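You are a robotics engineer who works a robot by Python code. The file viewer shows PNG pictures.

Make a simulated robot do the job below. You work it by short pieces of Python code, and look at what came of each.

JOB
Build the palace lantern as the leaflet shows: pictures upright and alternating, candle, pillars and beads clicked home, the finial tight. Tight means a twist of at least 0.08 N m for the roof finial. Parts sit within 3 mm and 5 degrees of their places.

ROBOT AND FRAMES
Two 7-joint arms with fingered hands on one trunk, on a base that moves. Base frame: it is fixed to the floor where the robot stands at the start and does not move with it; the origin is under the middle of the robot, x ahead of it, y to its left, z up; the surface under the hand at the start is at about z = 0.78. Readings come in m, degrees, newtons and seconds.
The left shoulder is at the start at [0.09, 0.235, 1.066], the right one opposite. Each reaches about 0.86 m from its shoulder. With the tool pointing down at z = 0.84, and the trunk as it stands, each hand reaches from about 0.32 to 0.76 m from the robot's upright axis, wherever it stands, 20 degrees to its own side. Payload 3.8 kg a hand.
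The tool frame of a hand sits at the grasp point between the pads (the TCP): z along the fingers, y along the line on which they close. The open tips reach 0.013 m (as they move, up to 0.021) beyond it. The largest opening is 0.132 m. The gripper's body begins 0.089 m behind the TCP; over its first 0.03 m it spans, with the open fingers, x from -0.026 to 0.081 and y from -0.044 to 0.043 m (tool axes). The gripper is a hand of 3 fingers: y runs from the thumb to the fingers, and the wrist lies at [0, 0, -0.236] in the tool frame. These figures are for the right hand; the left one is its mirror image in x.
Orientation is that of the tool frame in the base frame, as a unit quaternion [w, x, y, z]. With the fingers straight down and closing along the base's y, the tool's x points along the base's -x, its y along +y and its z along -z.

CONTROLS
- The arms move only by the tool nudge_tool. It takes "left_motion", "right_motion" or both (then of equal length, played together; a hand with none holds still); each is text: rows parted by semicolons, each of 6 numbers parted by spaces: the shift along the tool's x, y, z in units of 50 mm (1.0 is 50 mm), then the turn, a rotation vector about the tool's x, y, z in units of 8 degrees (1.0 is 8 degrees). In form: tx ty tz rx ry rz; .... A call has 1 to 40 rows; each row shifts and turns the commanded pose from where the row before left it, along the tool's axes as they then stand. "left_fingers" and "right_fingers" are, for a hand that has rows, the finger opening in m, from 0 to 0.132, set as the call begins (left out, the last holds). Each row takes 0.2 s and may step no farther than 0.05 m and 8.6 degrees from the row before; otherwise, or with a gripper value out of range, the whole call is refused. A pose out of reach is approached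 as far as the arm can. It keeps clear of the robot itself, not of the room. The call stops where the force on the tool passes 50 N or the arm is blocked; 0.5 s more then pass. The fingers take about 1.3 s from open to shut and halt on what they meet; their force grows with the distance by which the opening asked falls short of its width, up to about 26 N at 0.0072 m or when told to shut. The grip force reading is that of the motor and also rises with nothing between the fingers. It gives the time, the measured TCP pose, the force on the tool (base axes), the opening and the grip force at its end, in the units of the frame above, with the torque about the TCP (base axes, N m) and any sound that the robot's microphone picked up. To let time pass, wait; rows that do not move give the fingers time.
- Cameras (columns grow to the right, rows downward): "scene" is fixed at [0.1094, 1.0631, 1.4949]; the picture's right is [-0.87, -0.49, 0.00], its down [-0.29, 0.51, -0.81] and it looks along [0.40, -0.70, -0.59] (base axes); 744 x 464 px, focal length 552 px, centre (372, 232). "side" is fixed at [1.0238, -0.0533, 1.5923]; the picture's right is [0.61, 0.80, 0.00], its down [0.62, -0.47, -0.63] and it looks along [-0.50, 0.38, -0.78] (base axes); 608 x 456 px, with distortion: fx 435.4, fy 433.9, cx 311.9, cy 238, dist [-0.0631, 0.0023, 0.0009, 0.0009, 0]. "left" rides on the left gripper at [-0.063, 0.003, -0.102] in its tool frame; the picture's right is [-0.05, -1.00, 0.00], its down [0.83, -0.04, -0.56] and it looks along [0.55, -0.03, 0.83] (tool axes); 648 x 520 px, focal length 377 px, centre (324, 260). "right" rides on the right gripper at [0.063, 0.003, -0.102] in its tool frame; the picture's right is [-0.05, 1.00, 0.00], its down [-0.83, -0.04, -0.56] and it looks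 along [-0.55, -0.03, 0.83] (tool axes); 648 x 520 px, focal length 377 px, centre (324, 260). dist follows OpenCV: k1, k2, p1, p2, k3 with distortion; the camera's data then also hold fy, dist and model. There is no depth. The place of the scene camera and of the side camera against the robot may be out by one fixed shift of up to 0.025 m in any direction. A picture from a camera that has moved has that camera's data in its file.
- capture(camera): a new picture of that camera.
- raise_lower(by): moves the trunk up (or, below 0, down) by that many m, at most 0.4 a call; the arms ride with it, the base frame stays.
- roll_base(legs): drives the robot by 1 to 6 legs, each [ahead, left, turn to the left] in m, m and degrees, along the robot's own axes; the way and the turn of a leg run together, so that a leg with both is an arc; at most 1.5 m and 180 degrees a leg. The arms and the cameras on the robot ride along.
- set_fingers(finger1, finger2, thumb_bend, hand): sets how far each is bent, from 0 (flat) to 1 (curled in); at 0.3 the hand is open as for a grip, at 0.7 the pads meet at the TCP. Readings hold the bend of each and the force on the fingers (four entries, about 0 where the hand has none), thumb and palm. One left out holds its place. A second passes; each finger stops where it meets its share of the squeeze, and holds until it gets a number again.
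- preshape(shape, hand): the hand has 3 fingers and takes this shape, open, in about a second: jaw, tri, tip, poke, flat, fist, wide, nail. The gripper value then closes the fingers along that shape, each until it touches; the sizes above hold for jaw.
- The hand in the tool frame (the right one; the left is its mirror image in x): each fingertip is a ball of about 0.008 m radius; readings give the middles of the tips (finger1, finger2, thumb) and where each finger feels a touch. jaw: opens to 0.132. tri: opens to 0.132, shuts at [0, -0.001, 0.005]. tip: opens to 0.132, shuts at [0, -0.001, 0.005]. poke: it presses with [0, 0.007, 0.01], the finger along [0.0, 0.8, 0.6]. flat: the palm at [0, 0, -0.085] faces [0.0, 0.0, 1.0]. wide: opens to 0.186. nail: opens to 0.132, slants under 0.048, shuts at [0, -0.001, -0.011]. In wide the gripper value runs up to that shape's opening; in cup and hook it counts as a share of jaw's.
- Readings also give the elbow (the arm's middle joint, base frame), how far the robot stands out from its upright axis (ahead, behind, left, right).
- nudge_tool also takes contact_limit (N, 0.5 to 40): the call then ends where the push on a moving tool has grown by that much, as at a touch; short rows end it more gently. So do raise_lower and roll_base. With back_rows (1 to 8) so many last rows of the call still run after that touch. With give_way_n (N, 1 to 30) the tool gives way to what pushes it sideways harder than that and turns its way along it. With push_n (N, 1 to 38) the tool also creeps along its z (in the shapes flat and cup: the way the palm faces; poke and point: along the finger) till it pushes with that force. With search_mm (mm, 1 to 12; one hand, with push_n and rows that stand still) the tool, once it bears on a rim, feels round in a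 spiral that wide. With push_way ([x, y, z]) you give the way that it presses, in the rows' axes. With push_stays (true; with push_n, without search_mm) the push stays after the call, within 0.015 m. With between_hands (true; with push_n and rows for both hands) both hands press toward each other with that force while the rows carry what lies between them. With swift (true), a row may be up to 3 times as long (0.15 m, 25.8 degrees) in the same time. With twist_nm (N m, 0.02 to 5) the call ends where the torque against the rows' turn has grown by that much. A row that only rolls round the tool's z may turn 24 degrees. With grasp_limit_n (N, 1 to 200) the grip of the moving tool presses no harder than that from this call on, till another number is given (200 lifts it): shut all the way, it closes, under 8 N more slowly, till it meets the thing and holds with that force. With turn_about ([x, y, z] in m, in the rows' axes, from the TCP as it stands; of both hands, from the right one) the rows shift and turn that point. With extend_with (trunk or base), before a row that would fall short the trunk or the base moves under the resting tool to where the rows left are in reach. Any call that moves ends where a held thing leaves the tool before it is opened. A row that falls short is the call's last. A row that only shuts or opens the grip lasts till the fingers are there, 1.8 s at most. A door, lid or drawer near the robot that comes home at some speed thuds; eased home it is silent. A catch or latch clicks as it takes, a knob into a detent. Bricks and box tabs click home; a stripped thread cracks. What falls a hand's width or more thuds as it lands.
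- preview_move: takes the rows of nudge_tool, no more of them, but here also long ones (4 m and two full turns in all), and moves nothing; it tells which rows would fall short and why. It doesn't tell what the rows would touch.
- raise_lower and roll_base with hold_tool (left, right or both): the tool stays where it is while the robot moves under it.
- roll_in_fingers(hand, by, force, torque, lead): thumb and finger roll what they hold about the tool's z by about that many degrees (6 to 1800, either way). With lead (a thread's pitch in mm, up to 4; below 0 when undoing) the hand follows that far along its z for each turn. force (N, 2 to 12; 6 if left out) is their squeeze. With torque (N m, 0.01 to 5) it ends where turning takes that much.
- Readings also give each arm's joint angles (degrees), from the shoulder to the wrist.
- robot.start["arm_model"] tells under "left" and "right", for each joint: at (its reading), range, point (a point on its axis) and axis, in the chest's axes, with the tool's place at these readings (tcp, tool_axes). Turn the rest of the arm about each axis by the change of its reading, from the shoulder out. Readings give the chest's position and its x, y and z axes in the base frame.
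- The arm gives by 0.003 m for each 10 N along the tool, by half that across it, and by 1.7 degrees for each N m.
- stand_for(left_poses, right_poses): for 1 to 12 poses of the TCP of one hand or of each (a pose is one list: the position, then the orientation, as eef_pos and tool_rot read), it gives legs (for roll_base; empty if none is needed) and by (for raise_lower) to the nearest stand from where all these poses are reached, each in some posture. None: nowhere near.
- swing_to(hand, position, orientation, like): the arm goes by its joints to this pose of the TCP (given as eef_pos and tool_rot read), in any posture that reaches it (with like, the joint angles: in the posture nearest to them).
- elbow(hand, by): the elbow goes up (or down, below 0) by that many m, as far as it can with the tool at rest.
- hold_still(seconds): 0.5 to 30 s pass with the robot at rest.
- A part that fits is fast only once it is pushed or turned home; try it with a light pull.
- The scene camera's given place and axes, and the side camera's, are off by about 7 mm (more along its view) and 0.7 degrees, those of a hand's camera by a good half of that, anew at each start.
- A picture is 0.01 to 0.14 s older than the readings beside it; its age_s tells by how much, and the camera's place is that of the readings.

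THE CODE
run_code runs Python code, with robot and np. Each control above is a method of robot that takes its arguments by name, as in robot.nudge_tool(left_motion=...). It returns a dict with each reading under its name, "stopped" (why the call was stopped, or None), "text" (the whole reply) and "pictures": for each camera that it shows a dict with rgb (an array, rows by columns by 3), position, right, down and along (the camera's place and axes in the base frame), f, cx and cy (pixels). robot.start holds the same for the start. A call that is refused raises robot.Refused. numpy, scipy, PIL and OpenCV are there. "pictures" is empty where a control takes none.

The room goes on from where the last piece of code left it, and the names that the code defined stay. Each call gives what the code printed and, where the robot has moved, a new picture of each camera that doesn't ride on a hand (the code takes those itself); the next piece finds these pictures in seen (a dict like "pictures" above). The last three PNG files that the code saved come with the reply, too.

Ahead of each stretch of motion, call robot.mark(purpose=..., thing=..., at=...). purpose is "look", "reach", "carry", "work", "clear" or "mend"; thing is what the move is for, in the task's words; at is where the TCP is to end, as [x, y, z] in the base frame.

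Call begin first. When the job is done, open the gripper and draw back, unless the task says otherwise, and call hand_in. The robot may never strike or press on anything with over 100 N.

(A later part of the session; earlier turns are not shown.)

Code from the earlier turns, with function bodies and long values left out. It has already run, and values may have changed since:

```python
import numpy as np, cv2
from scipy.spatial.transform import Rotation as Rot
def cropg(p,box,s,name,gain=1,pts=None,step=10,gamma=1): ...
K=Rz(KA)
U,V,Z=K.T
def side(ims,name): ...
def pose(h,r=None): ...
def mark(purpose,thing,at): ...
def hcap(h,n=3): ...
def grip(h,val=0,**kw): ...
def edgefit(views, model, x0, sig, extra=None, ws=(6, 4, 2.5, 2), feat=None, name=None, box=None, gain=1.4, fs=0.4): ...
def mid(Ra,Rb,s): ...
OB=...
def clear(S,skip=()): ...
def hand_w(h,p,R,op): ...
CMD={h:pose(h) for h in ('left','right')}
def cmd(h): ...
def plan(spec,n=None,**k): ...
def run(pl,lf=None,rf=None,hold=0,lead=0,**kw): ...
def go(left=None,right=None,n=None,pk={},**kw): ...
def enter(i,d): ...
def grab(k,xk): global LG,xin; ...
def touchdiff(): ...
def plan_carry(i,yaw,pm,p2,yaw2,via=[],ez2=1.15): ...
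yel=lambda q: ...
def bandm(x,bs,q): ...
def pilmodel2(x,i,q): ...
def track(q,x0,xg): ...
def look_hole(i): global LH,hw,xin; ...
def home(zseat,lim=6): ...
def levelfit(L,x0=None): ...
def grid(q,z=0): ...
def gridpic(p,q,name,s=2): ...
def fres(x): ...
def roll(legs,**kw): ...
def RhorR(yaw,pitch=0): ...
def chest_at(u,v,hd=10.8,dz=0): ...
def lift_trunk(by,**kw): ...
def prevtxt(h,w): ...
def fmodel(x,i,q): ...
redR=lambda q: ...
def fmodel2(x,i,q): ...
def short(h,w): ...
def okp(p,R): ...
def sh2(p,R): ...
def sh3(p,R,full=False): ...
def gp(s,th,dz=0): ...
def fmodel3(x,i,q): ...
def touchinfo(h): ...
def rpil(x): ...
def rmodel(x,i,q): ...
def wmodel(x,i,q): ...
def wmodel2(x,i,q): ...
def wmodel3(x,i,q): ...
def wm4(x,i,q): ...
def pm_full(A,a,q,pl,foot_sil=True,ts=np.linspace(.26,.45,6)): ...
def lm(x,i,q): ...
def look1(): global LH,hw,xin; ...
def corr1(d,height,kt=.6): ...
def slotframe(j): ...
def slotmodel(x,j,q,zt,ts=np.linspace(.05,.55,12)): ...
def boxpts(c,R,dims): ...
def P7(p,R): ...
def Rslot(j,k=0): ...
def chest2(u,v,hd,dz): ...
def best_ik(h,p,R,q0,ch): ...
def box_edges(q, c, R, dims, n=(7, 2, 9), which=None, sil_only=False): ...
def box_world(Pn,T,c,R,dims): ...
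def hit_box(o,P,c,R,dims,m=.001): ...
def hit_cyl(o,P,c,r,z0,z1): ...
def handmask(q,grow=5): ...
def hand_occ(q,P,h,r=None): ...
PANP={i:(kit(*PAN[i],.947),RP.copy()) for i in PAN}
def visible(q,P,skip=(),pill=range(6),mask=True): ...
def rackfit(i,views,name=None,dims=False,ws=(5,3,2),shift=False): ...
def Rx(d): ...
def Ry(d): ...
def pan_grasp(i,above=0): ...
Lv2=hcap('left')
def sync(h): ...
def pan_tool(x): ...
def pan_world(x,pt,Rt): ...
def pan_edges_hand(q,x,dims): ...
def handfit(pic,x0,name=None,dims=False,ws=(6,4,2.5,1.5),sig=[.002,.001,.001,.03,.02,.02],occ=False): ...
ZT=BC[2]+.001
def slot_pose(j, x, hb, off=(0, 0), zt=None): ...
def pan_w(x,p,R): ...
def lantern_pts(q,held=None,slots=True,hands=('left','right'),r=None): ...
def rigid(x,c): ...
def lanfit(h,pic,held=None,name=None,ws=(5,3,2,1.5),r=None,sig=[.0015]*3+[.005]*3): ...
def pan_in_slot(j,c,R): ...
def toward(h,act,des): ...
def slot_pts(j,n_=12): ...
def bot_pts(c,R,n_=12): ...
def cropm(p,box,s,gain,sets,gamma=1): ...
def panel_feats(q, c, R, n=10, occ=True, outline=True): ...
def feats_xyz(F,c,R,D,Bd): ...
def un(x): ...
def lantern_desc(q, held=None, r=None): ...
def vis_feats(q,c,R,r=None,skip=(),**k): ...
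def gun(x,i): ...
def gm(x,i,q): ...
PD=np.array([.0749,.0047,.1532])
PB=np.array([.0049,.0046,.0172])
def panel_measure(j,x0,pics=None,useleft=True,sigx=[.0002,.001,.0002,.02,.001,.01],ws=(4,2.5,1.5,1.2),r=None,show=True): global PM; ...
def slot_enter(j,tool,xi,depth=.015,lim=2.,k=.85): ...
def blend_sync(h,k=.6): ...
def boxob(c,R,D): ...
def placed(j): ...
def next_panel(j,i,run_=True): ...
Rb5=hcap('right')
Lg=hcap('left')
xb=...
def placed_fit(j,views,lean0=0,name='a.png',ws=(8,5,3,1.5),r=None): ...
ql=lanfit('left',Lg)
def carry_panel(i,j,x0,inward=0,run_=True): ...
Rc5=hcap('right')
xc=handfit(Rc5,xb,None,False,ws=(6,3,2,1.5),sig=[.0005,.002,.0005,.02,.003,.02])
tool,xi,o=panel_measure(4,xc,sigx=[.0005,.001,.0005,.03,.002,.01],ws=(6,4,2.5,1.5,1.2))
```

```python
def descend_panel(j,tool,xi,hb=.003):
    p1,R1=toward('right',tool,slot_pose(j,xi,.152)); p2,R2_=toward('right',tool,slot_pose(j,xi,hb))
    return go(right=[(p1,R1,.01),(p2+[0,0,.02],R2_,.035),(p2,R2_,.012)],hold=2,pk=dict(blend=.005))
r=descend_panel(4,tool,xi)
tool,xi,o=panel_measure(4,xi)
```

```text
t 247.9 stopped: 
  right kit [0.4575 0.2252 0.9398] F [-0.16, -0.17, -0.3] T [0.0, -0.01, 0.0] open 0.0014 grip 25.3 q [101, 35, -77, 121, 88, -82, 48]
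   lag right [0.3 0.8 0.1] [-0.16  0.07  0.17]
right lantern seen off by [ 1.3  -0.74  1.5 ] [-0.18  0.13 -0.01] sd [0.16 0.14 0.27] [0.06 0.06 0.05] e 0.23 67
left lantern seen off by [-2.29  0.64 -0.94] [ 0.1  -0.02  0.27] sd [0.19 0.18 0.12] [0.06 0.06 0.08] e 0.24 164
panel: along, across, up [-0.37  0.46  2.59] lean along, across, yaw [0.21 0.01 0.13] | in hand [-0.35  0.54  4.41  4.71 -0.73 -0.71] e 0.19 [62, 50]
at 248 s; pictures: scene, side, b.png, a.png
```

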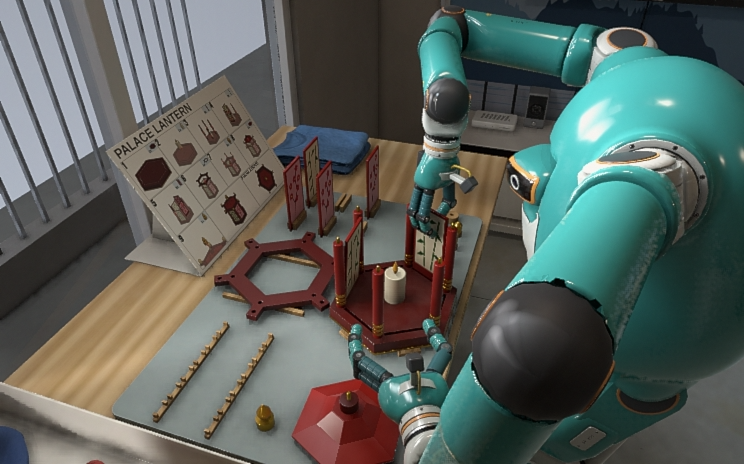

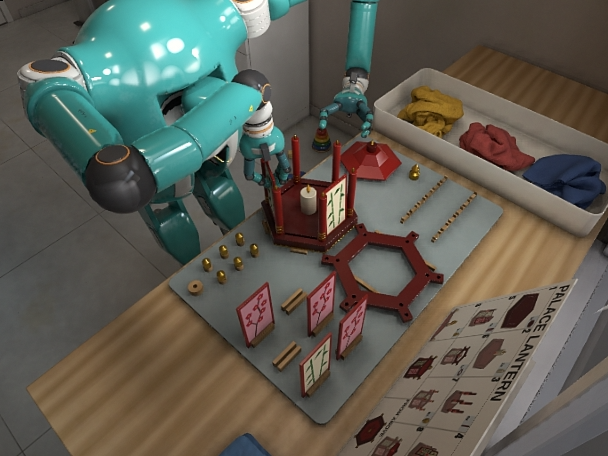

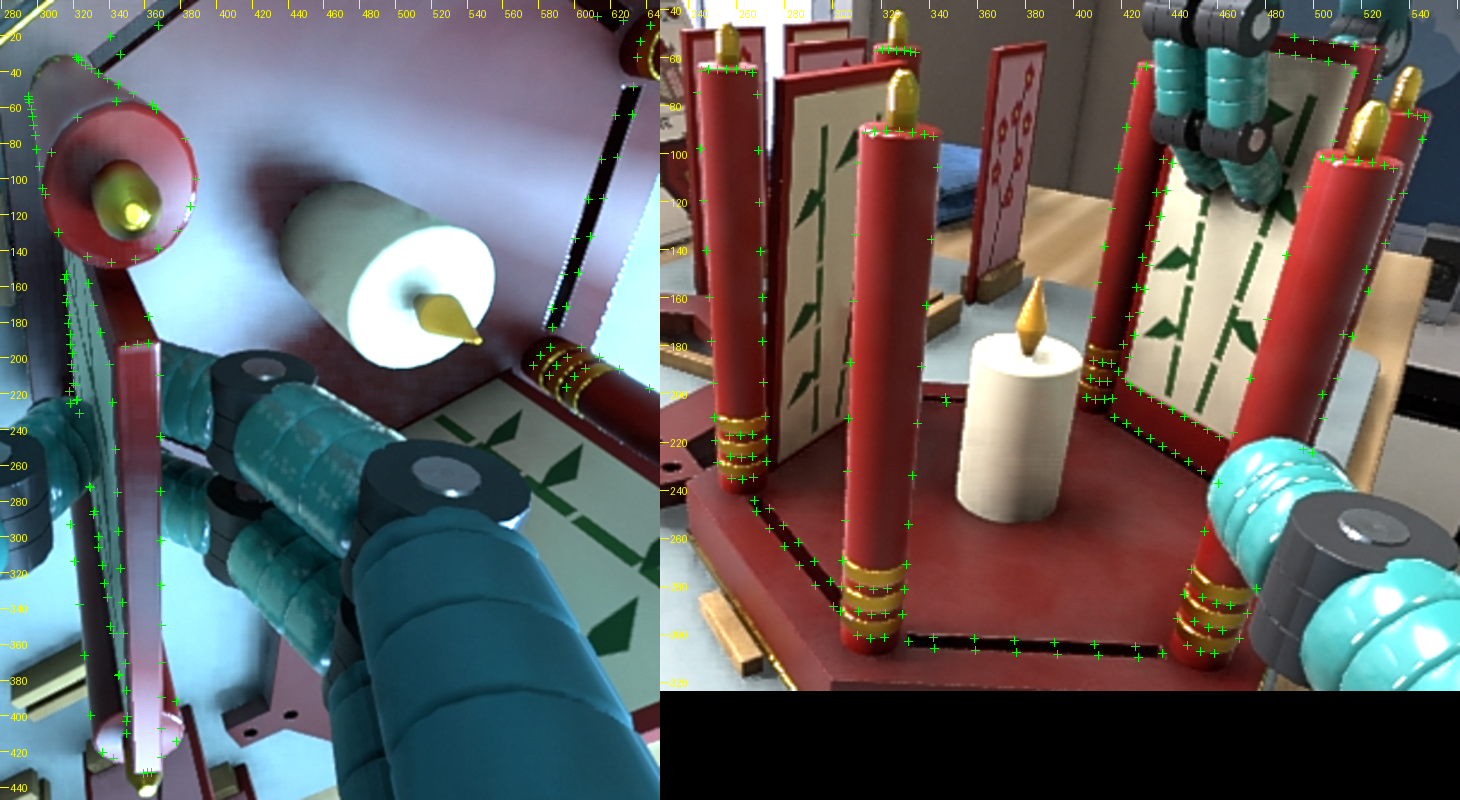

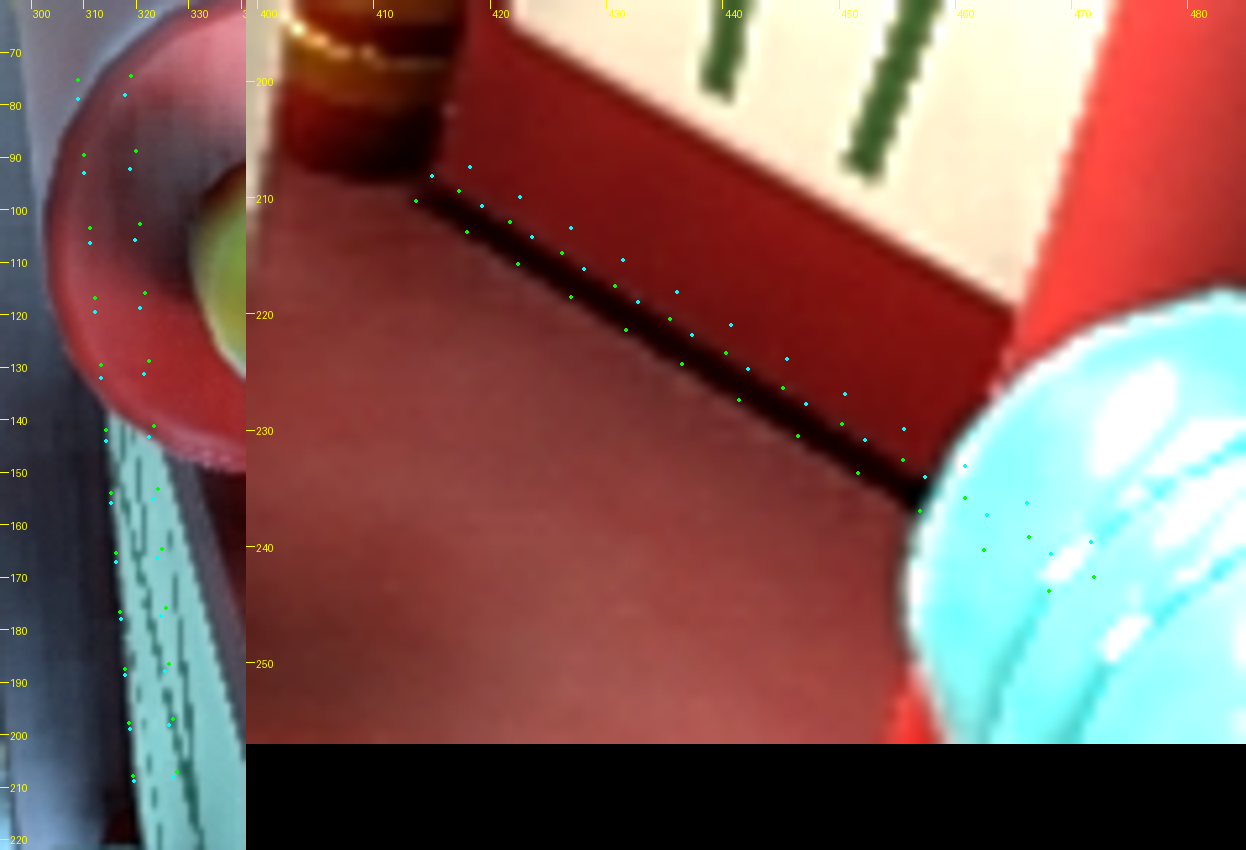

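```python
def slot_enter(j,tool,xi,lim=2.,k=.8,bias=.0002):
    pc,Rc=cmd('right'); h0=pan_in_slot(j,*pan_world(xi,*tool))[2]*1e-3
    p1,R1=toward('right',tool,slot_pose(j,xi,h0,off=(0,bias))); p1=pc+(p1-pc)*k; R1=mid(Rc,R1,k)
    hs=[min(h0,.002),.0007,-.001,-.004,-.008,-.012,-.0145,-.0158,-.017]
    z0=pc[2]; r=run({'right':[(p1+[0,0,h-h0],R1) for h in hs]},contact_limit=lim)
    print('commanded foot height',round((h0+CMD['right'][0][2]-z0)*1e3,1)); return h0+CMD['right'][0][2]-z0
hh=slot_enter(4,tool,xi); touchinfo('right')
tool,xi,o=panel_measure(4,xi,show=False)
```

```text
t 250.5 stopped: stopped in row 9 (right hand): the force on the tool changed by as much as was asked; the commanded pose now l
  right kit [0.4572 0.2247 0.9209] F [0.8, 0.0, 0.3] T [0.0, 0.02, 0.01] open 0.0018 grip 26.1 q [100, 34, -79, 120, 86, -81, 49]
   lag right [-0.1  0.2  0. ] [-0.23 -0.06 -0.19]
commanded foot height -16.2
right open 0.0018 forces [12.3, 12.3, 0.0, 0.1, 24.3, 0.1] 
 tips [[12.4, 8.3, 4.8], [-11.9, 8.2, 3.8], [-0.5, -8.6, 3.5]] 
 touch [[10.5, 2.7, 4.8], [-12.2, 3.4, 3.9], [-0.3, -2.7, 4.0]]
right lantern seen off by [-0.1  -1.16  1.05] [-0.22  0.16  0.07] sd [0.16 0.1  0.11] [0.04 0.05 0.07] e 0.22 65
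left lantern seen off by [-2.55  0.71 -1.19] [ 0.15 -0.02  0.14] sd [0.15 0.16 0.12] [0.06 0.06 0.07] e 0.18 160
panel: along, across, up [ -1.06  -0.9  -15.4 ] lean along, across, yaw [ 0.35  0.54 -0.55] | in hand [-0.08  0.53  3.55  4.3  -0.74 -0.6 ] e 0.2 [54, 45]
at 251 s; pictures: scene, side
```

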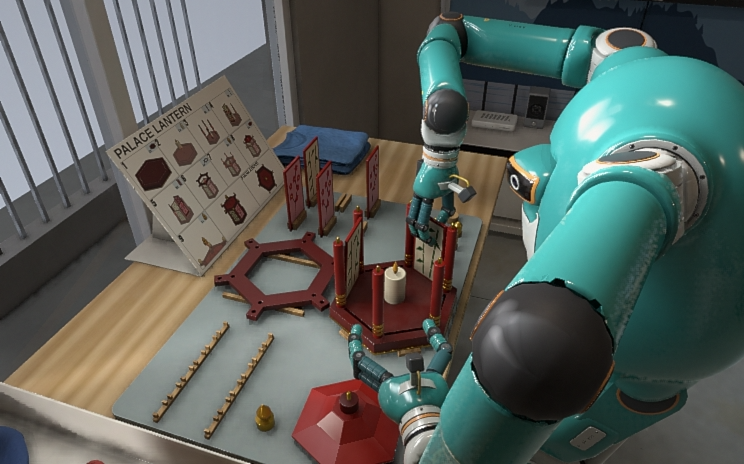

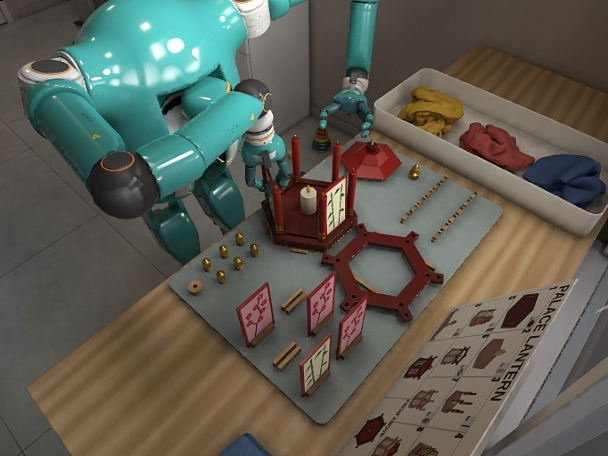

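```python
def ease_off(o,op=.0075):
    pc,Rc=cmd('right'); sh=.001+np.clip(np.radians(o[4])*.108*.6,-.001,.001)
    mark('clear','panel',pc)
    return run({'right':[(pc+Rc[:,1]*sh,Rc)]},rf=op,hold=3)
r=ease_off(o); touchinfo('right')
Rr=hcap('right'); Lr=hcap('left')
xr_=handfit(Rr,xi,None,False,ws=(6,3,2,1.2),sig=[1e-6,.002,1e-6,.03,1e-5,.02],occ=True)
held=pan_world(xr_,*pose('right')); qr=lanfit('right',Rr,held); ql=lanfit('left',Lr,held)
c_,R_=placed_fit(4,[qr,ql],0,'b.png',ws=(5,3,1.5))
cropg(Rr,(240,140,440,460),3,'a.png',1.4)
```

```text
t 251.4 stopped: 
  right kit [0.4586 0.2262 0.9218] F [-0.09, -0.24, 1.03] T [-0.01, -0.02, -0.01] open 0.0062 grip 0.1 q [100, 34, -79, 120, 86, -81, 48]
   lag right [0.4 0.3 0.8] [-0.3   0.09 -0.19]
right open 0.0062 forces [0.1, 0.1, 0.0, 0.0, 0.2, 0.0] 
 tips [[11.8, 9.6, 5.0], [-12.1, 10.4, 5.4], [-0.3, -11.7, 3.1]] 
 touch []
in hand mm [-0.08 -2.56  3.55] deg [ 8.85 -0.74 -0.91] dims [ 74.9   4.7 153.2] sd [0.   0.62 0.  ] [0.83 0.   0.15] e 0.26 24
right lantern seen off by [ 1.27 -0.48  0.23] [ 0.02 -0.08 -0.  ] sd [0.14 0.1  0.14] [0.05 0.05 0.07] e 0.17 64
left lantern seen off by [-3.13  0.55 -0.99] [0.1  0.07 0.02] sd [0.16 0.16 0.12] [0.06 0.06 0.06] e 0.23 169
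slot 4: lean outward -0.55 deg (sd 0.05), along -2.4, depth 15.3, middle off by -0.66 mm 0.19 [52, 36]
at 251 s; pictures: scene, side, b.png, a.png
```

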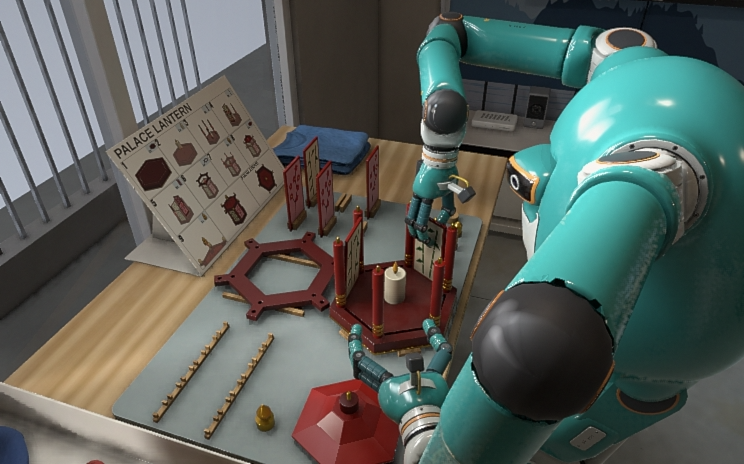

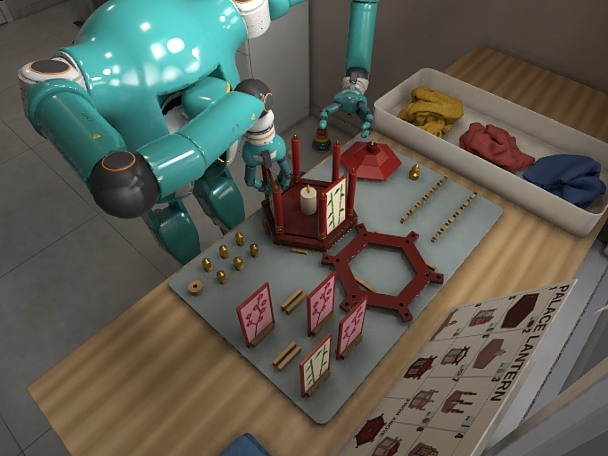

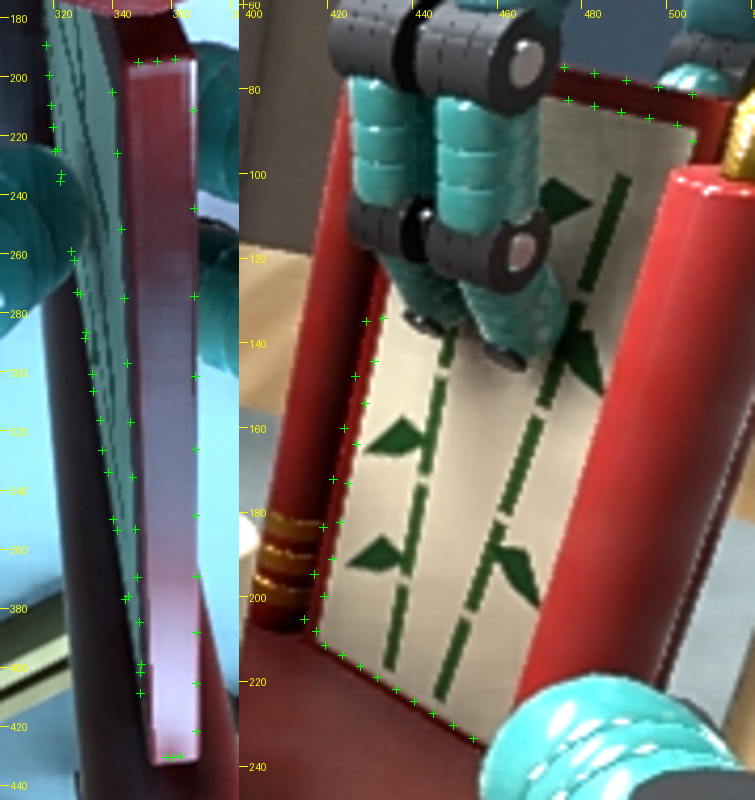

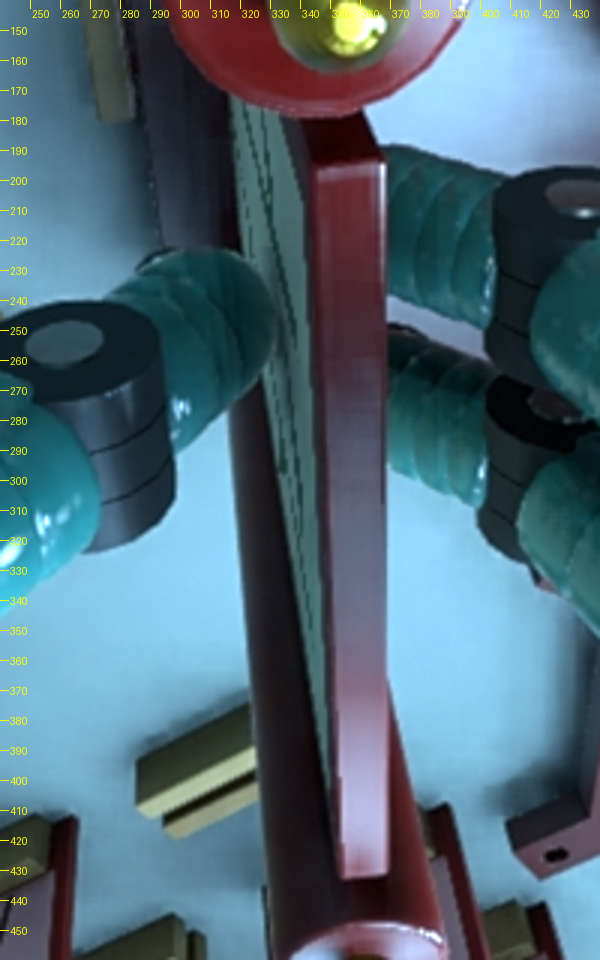

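```python
placed(4)
r=next_panel(4,6)
Rb6=hcap('right'); Lg=hcap('left')
xb=handfit(Rb6,np.array([0,-.0005,.004,np.radians(3.4),0,0]),None,False,ws=(14,8,4,2,1.5),sig=[.002,.002,.0005,.02,.003,.02])
ql=lanfit('left',Lg)
for l0 in (-3,0,3): placed_fit(4,[ql],l0,'b.png' if l0==0 else None,ws=(5,3,1.5))
side([cropg(Rb6,(0,0,648,520),1.2,None,1.5,step=50),cropg(Lg,(220,30,560,300),2.4,None,1.5,step=50)],'a.png')
```

```text
15 every row is in reach
least clearance (19, 'pil4')
t 255.9 stopped: 
  right kit [ 0.793  -0.0036  0.9071] F [-0.9, -1.5, -0.1] T [0.02, -0.01, 0.02] open 0.0217 grip 0.0 q [95, 38, -78, 45, 92, -81, 27]
   lag right [-1.3  0.4 -0.9] [ 0.15 -0.03  0.33]
in hand mm [-0.59  0.55  4.55] deg [ 3.35 -0.08  0.36] dims [ 74.9   4.7 153.2] sd [0.12 0.06 0.14] [0.06 0.06 0.11] e 0.16 50
left lantern seen off by [-2.68  0.72 -1.26] [0.19 0.   0.12] sd [0.15 0.17 0.11] [0.05 0.06 0.07] e 0.24 166
slot 4: lean outward -1.25 deg (sd 0.28), along -2.0, depth 15.4, middle off by -1.50 mm 0.1 [58]
slot 4: lean outward -1.00 deg (sd 0.33), along 2.4, depth 15.5, middle off by -1.16 mm 0.17 [57]
slot 4: lean outward -1.01 deg (sd 0.33), along 2.4, depth 15.5, middle off by -1.17 mm 0.18 [55]
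at 256 s; pictures: scene, side, b.png, a.png
```

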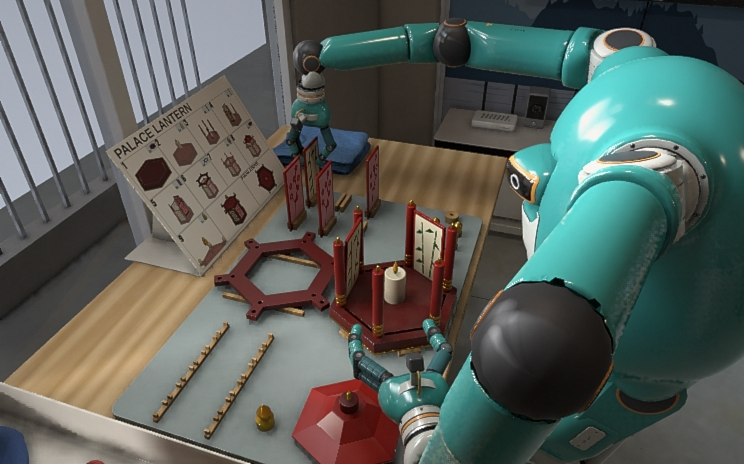

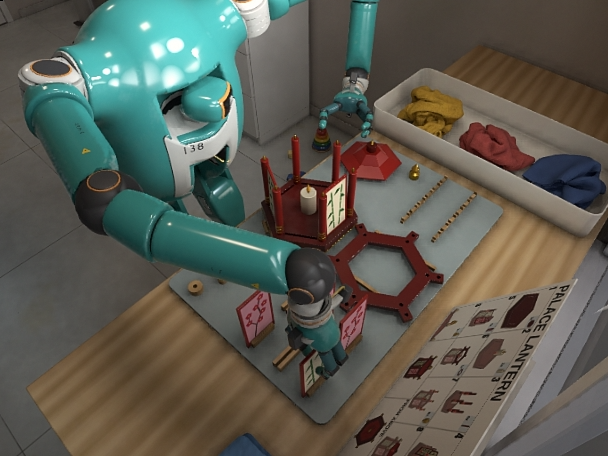

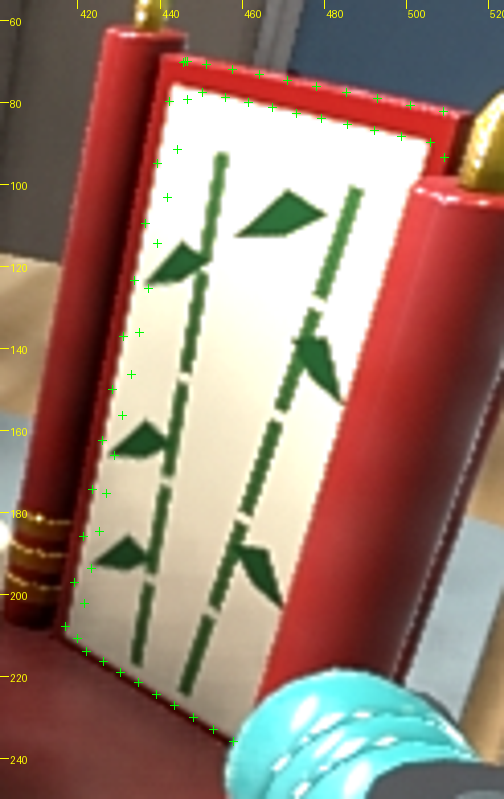

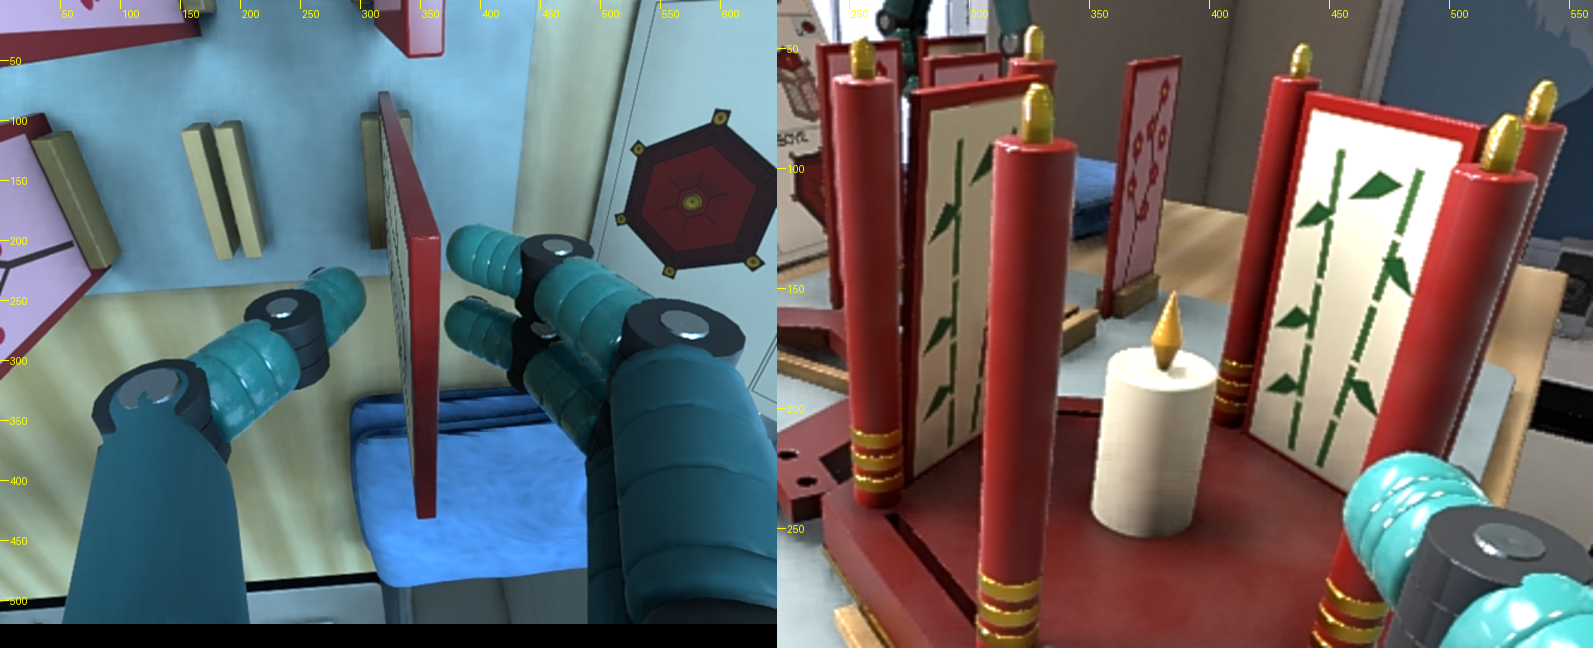

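```python
PANP[('s',4)]=placed_fit(4,[ql],-3,None,ws=(5,3,1.5)); Lg4=Lg
r=grip('right',0); touchinfo('right')
Rc6=hcap('right'); xc=handfit(Rc6,xb,None,False,ws=(6,3,2,1.5),sig=[.0005,.002,.0005,.02,.003,.02])
r=carry_panel(6,2,xc,run_=False)
pT,RT=slot_pose(2,xc,-.0155); S=hand_w('right',pT,RT,.022); SL_=hand_w('left',*pose('left'),.085)
print('hand to hand',(np.linalg.norm(S[:,None,:3]-SL_[None,:,:3],axis=2)-S[:,None,3]-SL_[None,:,3]).min())
```

```text
slot 4: lean outward -1.25 deg (sd 0.28), along -2.0, depth 15.4, middle off by -1.50 mm 0.1 [58]
t 257.2 stopped: 
  right kit [ 0.7932 -0.0036  0.9068] F [-0.02, 0.06, 0.09] T [-0.01, 0.03, -0.03] open 0.0004 grip 25.5 q [95, 38, -78, 45, 92, -81, 27]
right open 0.0004 forces [5.7, 3.8, 0.0, 0.1, 9.4, 0.1] 
 tips [[11.8, 7.4, 5.2], [-11.3, 7.9, 4.8], [0.3, -10.4, 4.6]] 
 touch [[11.3, 2.5, 3.9], [-11.9, 1.7, 4.8], [-0.2, -2.9, 4.4]]
in hand mm [-0.8  -0.7   4.19] deg [ 2.72 -0.06 -0.07] dims [ 74.9   4.7 153.2] sd [0.11 0.05 0.13] [0.06 0.06 0.09] e 0.13 50
18 every row is in reach
least clearance: panel (13, 'pil2') hand (88, 'P3')
hand to hand 0.03733245832800862
at 257 s; pictures: scene, side
```

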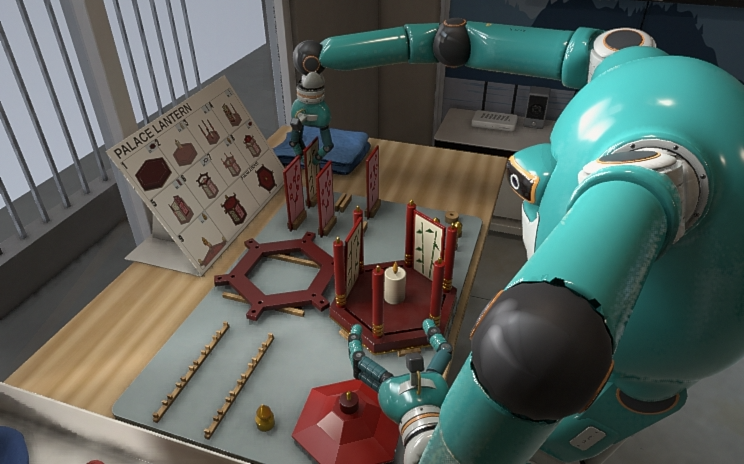

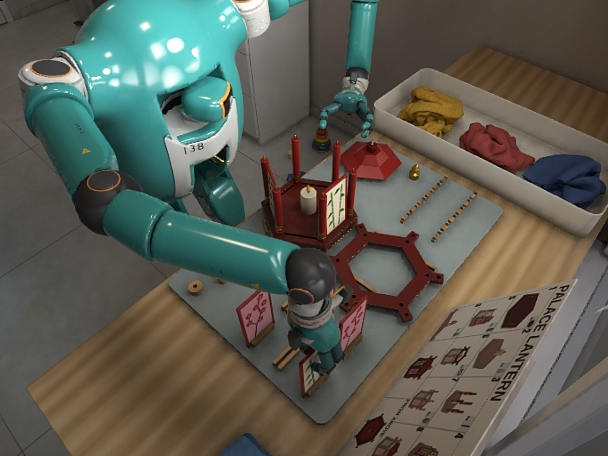

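```python
def carry_panel(i,j,x0,inward=0,run_=True,lead=0):
    pc,Rc=cmd('right'); pT,RT=slot_pose(j,x0,.163); z1=pc[2]+.158
    p1=np.r_[pc[:2],z1]-U*inward; m=p1+(pT-p1)*.45; m[2]=pT[2]+.016
    w=[(pc+[0,0,.028],Rc,.02),(p1,Rc),(m,mid(Rc,RT,.5)),(pT+[0,0,.012],RT),(pT,RT,.012)]
    n,t=prevtxt('right',w); pl=plan({'right':w},blend=.025); print(n,t)
    P=[a for A,B in zip([cmd('right')]+pl['right'][:-1],pl['right']) for a in (((A[0]+B[0])/2,mid(A[1],B[1],.5)),B)]
    c1=min(clear(pan_w(x0,*a),(f'P{i}',)) for a in P[2:]); c2=min(clear(hand_w('right',*a,.004),(f'P{i}',)) for a in P[6:]); print('least clearance: panel',c1,'hand',c2)
    if run_:
        assert 'fall short' not in t and c1[0]>=8 and c2[0]>=8
        mark('carry','bamboo panel' if i in (1,5,6) else 'plum panel',slot_pose(j,x0,-.0155)[0])
        OB.pop(f'P{i}',None); PANP.pop(i,None)
        return run(pl,hold=1,lead=lead)
xc=xc+[0,.0012,0,.025,0,-.008]
r=carry_panel(6,2,xc,lead=2); touchinfo('right')
Rt_=hcap('right'); xc=handfit(Rt_,xc,None,False,ws=(8,4,2,1.2),sig=[.0003,.002,.0003,.03,.002,.02])
tool,xi,o=panel_measure(2,xc,sigx=[.0005,.001,.0005,.03,.002,.01],ws=(6,4,2.5,1.5,1.2))
placed_fit(4,[lanfit('left',PM['left'])],-3,None,ws=(5,3,1.5));
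```

```text
18 every row is in reach
least clearance: panel (13, 'pil2') hand (70, 'P3')
t 261.7 stopped: 
  right kit [0.4569 0.3782 1.0984] F [0.0, -0.6, -0.6] T [0.0, 0.02, 0.01] open 0.0004 grip 25.9 q [131, 10, -73, 77, 113, -94, 157]
   lag right [-1.1  0.6 -0. ] [0.19 0.04 0.14]
right open 0.0004 forces [12.6, 12.0, 0.0, 0.1, 24.7, 0.1] 
 tips [[11.8, 7.4, 5.2], [-12.1, 6.8, 4.6], [0.3, -7.6, 3.5]] 
 touch [[11.2, 2.1, 5.2], [-11.6, 2.3, 3.9], [0.4, -3.3, 4.0]]
in hand mm [-0.59  0.    3.44] deg [ 3.96 -0.83 -0.58] dims [ 74.9   4.7 153.2] sd [0.12 0.05 0.13] [0.05 0.07 0.08] e 0.18 50
right lantern seen off by [0.01 0.22 1.72] [ 0.2  -0.11  0.07] sd [0.14 0.17 0.26] [0.1  0.08 0.06] e 0.29 115
left lantern seen off by [-2.81  0.92 -1.18] [0.14 0.01 0.14] sd [0.16 0.18 0.12] [0.06 0.06 0.07] e 0.23 163
panel: along, across, up [ -2.09   1.13 162.83] lean along, across, yaw [ 0.78 -0.11  0.25] | in hand [-0.65  0.03  3.46  3.93 -0.88 -0.61] e 0.21 [94, 27]
left lantern seen off by [-2.81  0.92 -1.18] [0.14 0.01 0.14] sd [0.16 0.18 0.12] [0.06 0.06 0.07] e 0.23 163
slot 4: lean outward -1.32 deg (sd 0.27), along -1.9, depth 15.4, middle off by -1.61 mm 0.11 [58]
at 262 s; pictures: scene, side, b.png, a.png
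```

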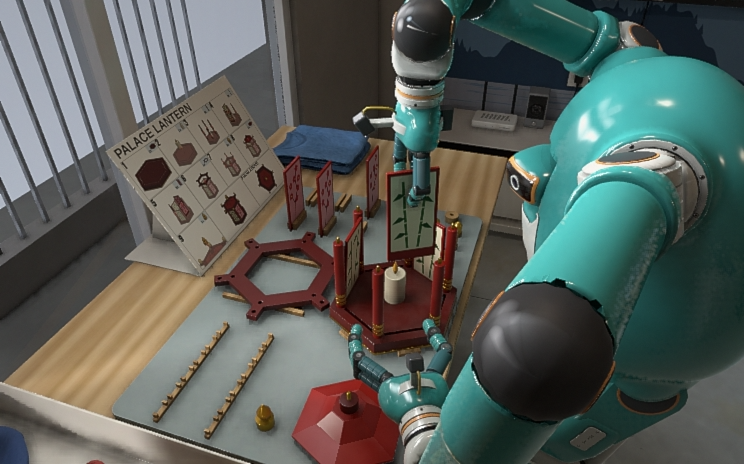

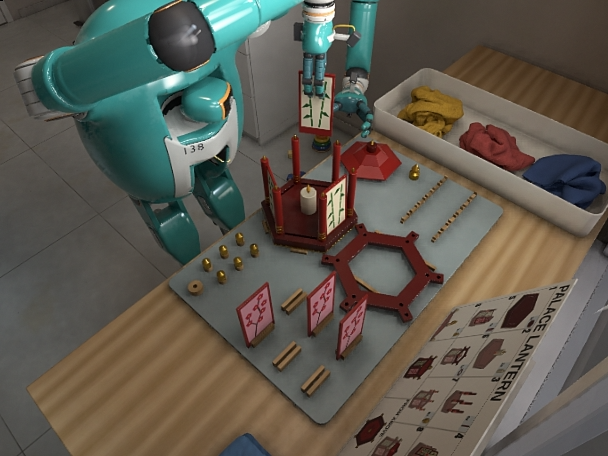

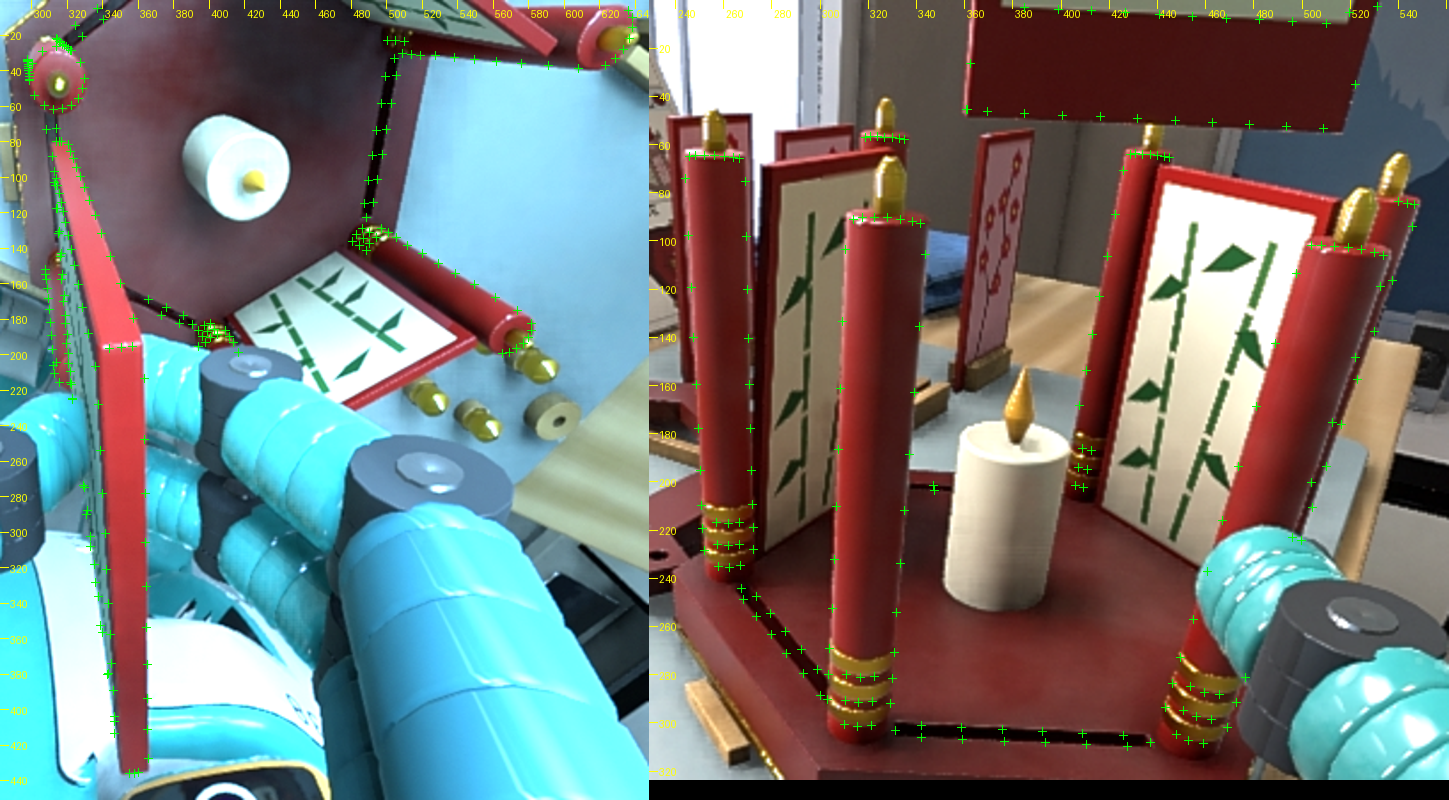

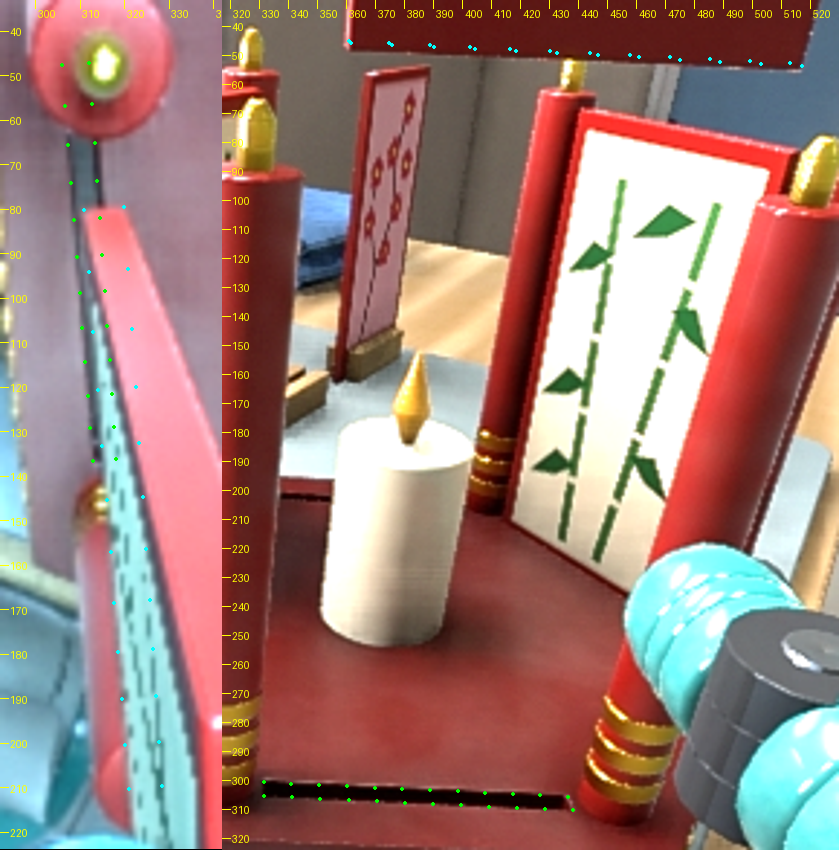

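```python
Lg5=PM['left']
r=descend_panel(2,tool,xi)
tool,xi,o=panel_measure(2,xi)
side([cropg(p,(425,55,475,105),10,None,1.2) for p in (Lr,Lg4,Lg5)],'c.png')
```

```text
t 263.8 stopped: 
  right kit [0.4581 0.3767 0.9404] F [0.14, 0.73, -0.55] T [0.01, 0.02, 0.0] open 0.0004 grip 25.9 q [118, 5, -85, 85, 100, -80, 163]
   lag right [-0.8 -0.4  1.8] [0.26 0.01 0.28]
right lantern seen off by [-0.21 -0.82  2.7 ] [0.27 0.13 0.07] sd [0.11 0.12 0.16] [0.05 0.06 0.06] e 0.23 67
left lantern seen off by [-2.84  0.48 -0.33] [-0.1  -0.03  0.14] sd [0.18 0.18 0.15] [0.1  0.07 0.08] e 0.21 126
panel: along, across, up [0.54 0.55 2.99] lean along, across, yaw [ 0.18  0.31 -0.03] | in hand [-0.55 -0.02  3.16  4.02 -0.98 -0.54] e 0.2 [60, 88]
at 264 s; pictures: scene, side, b.png, a.png, c.png
```

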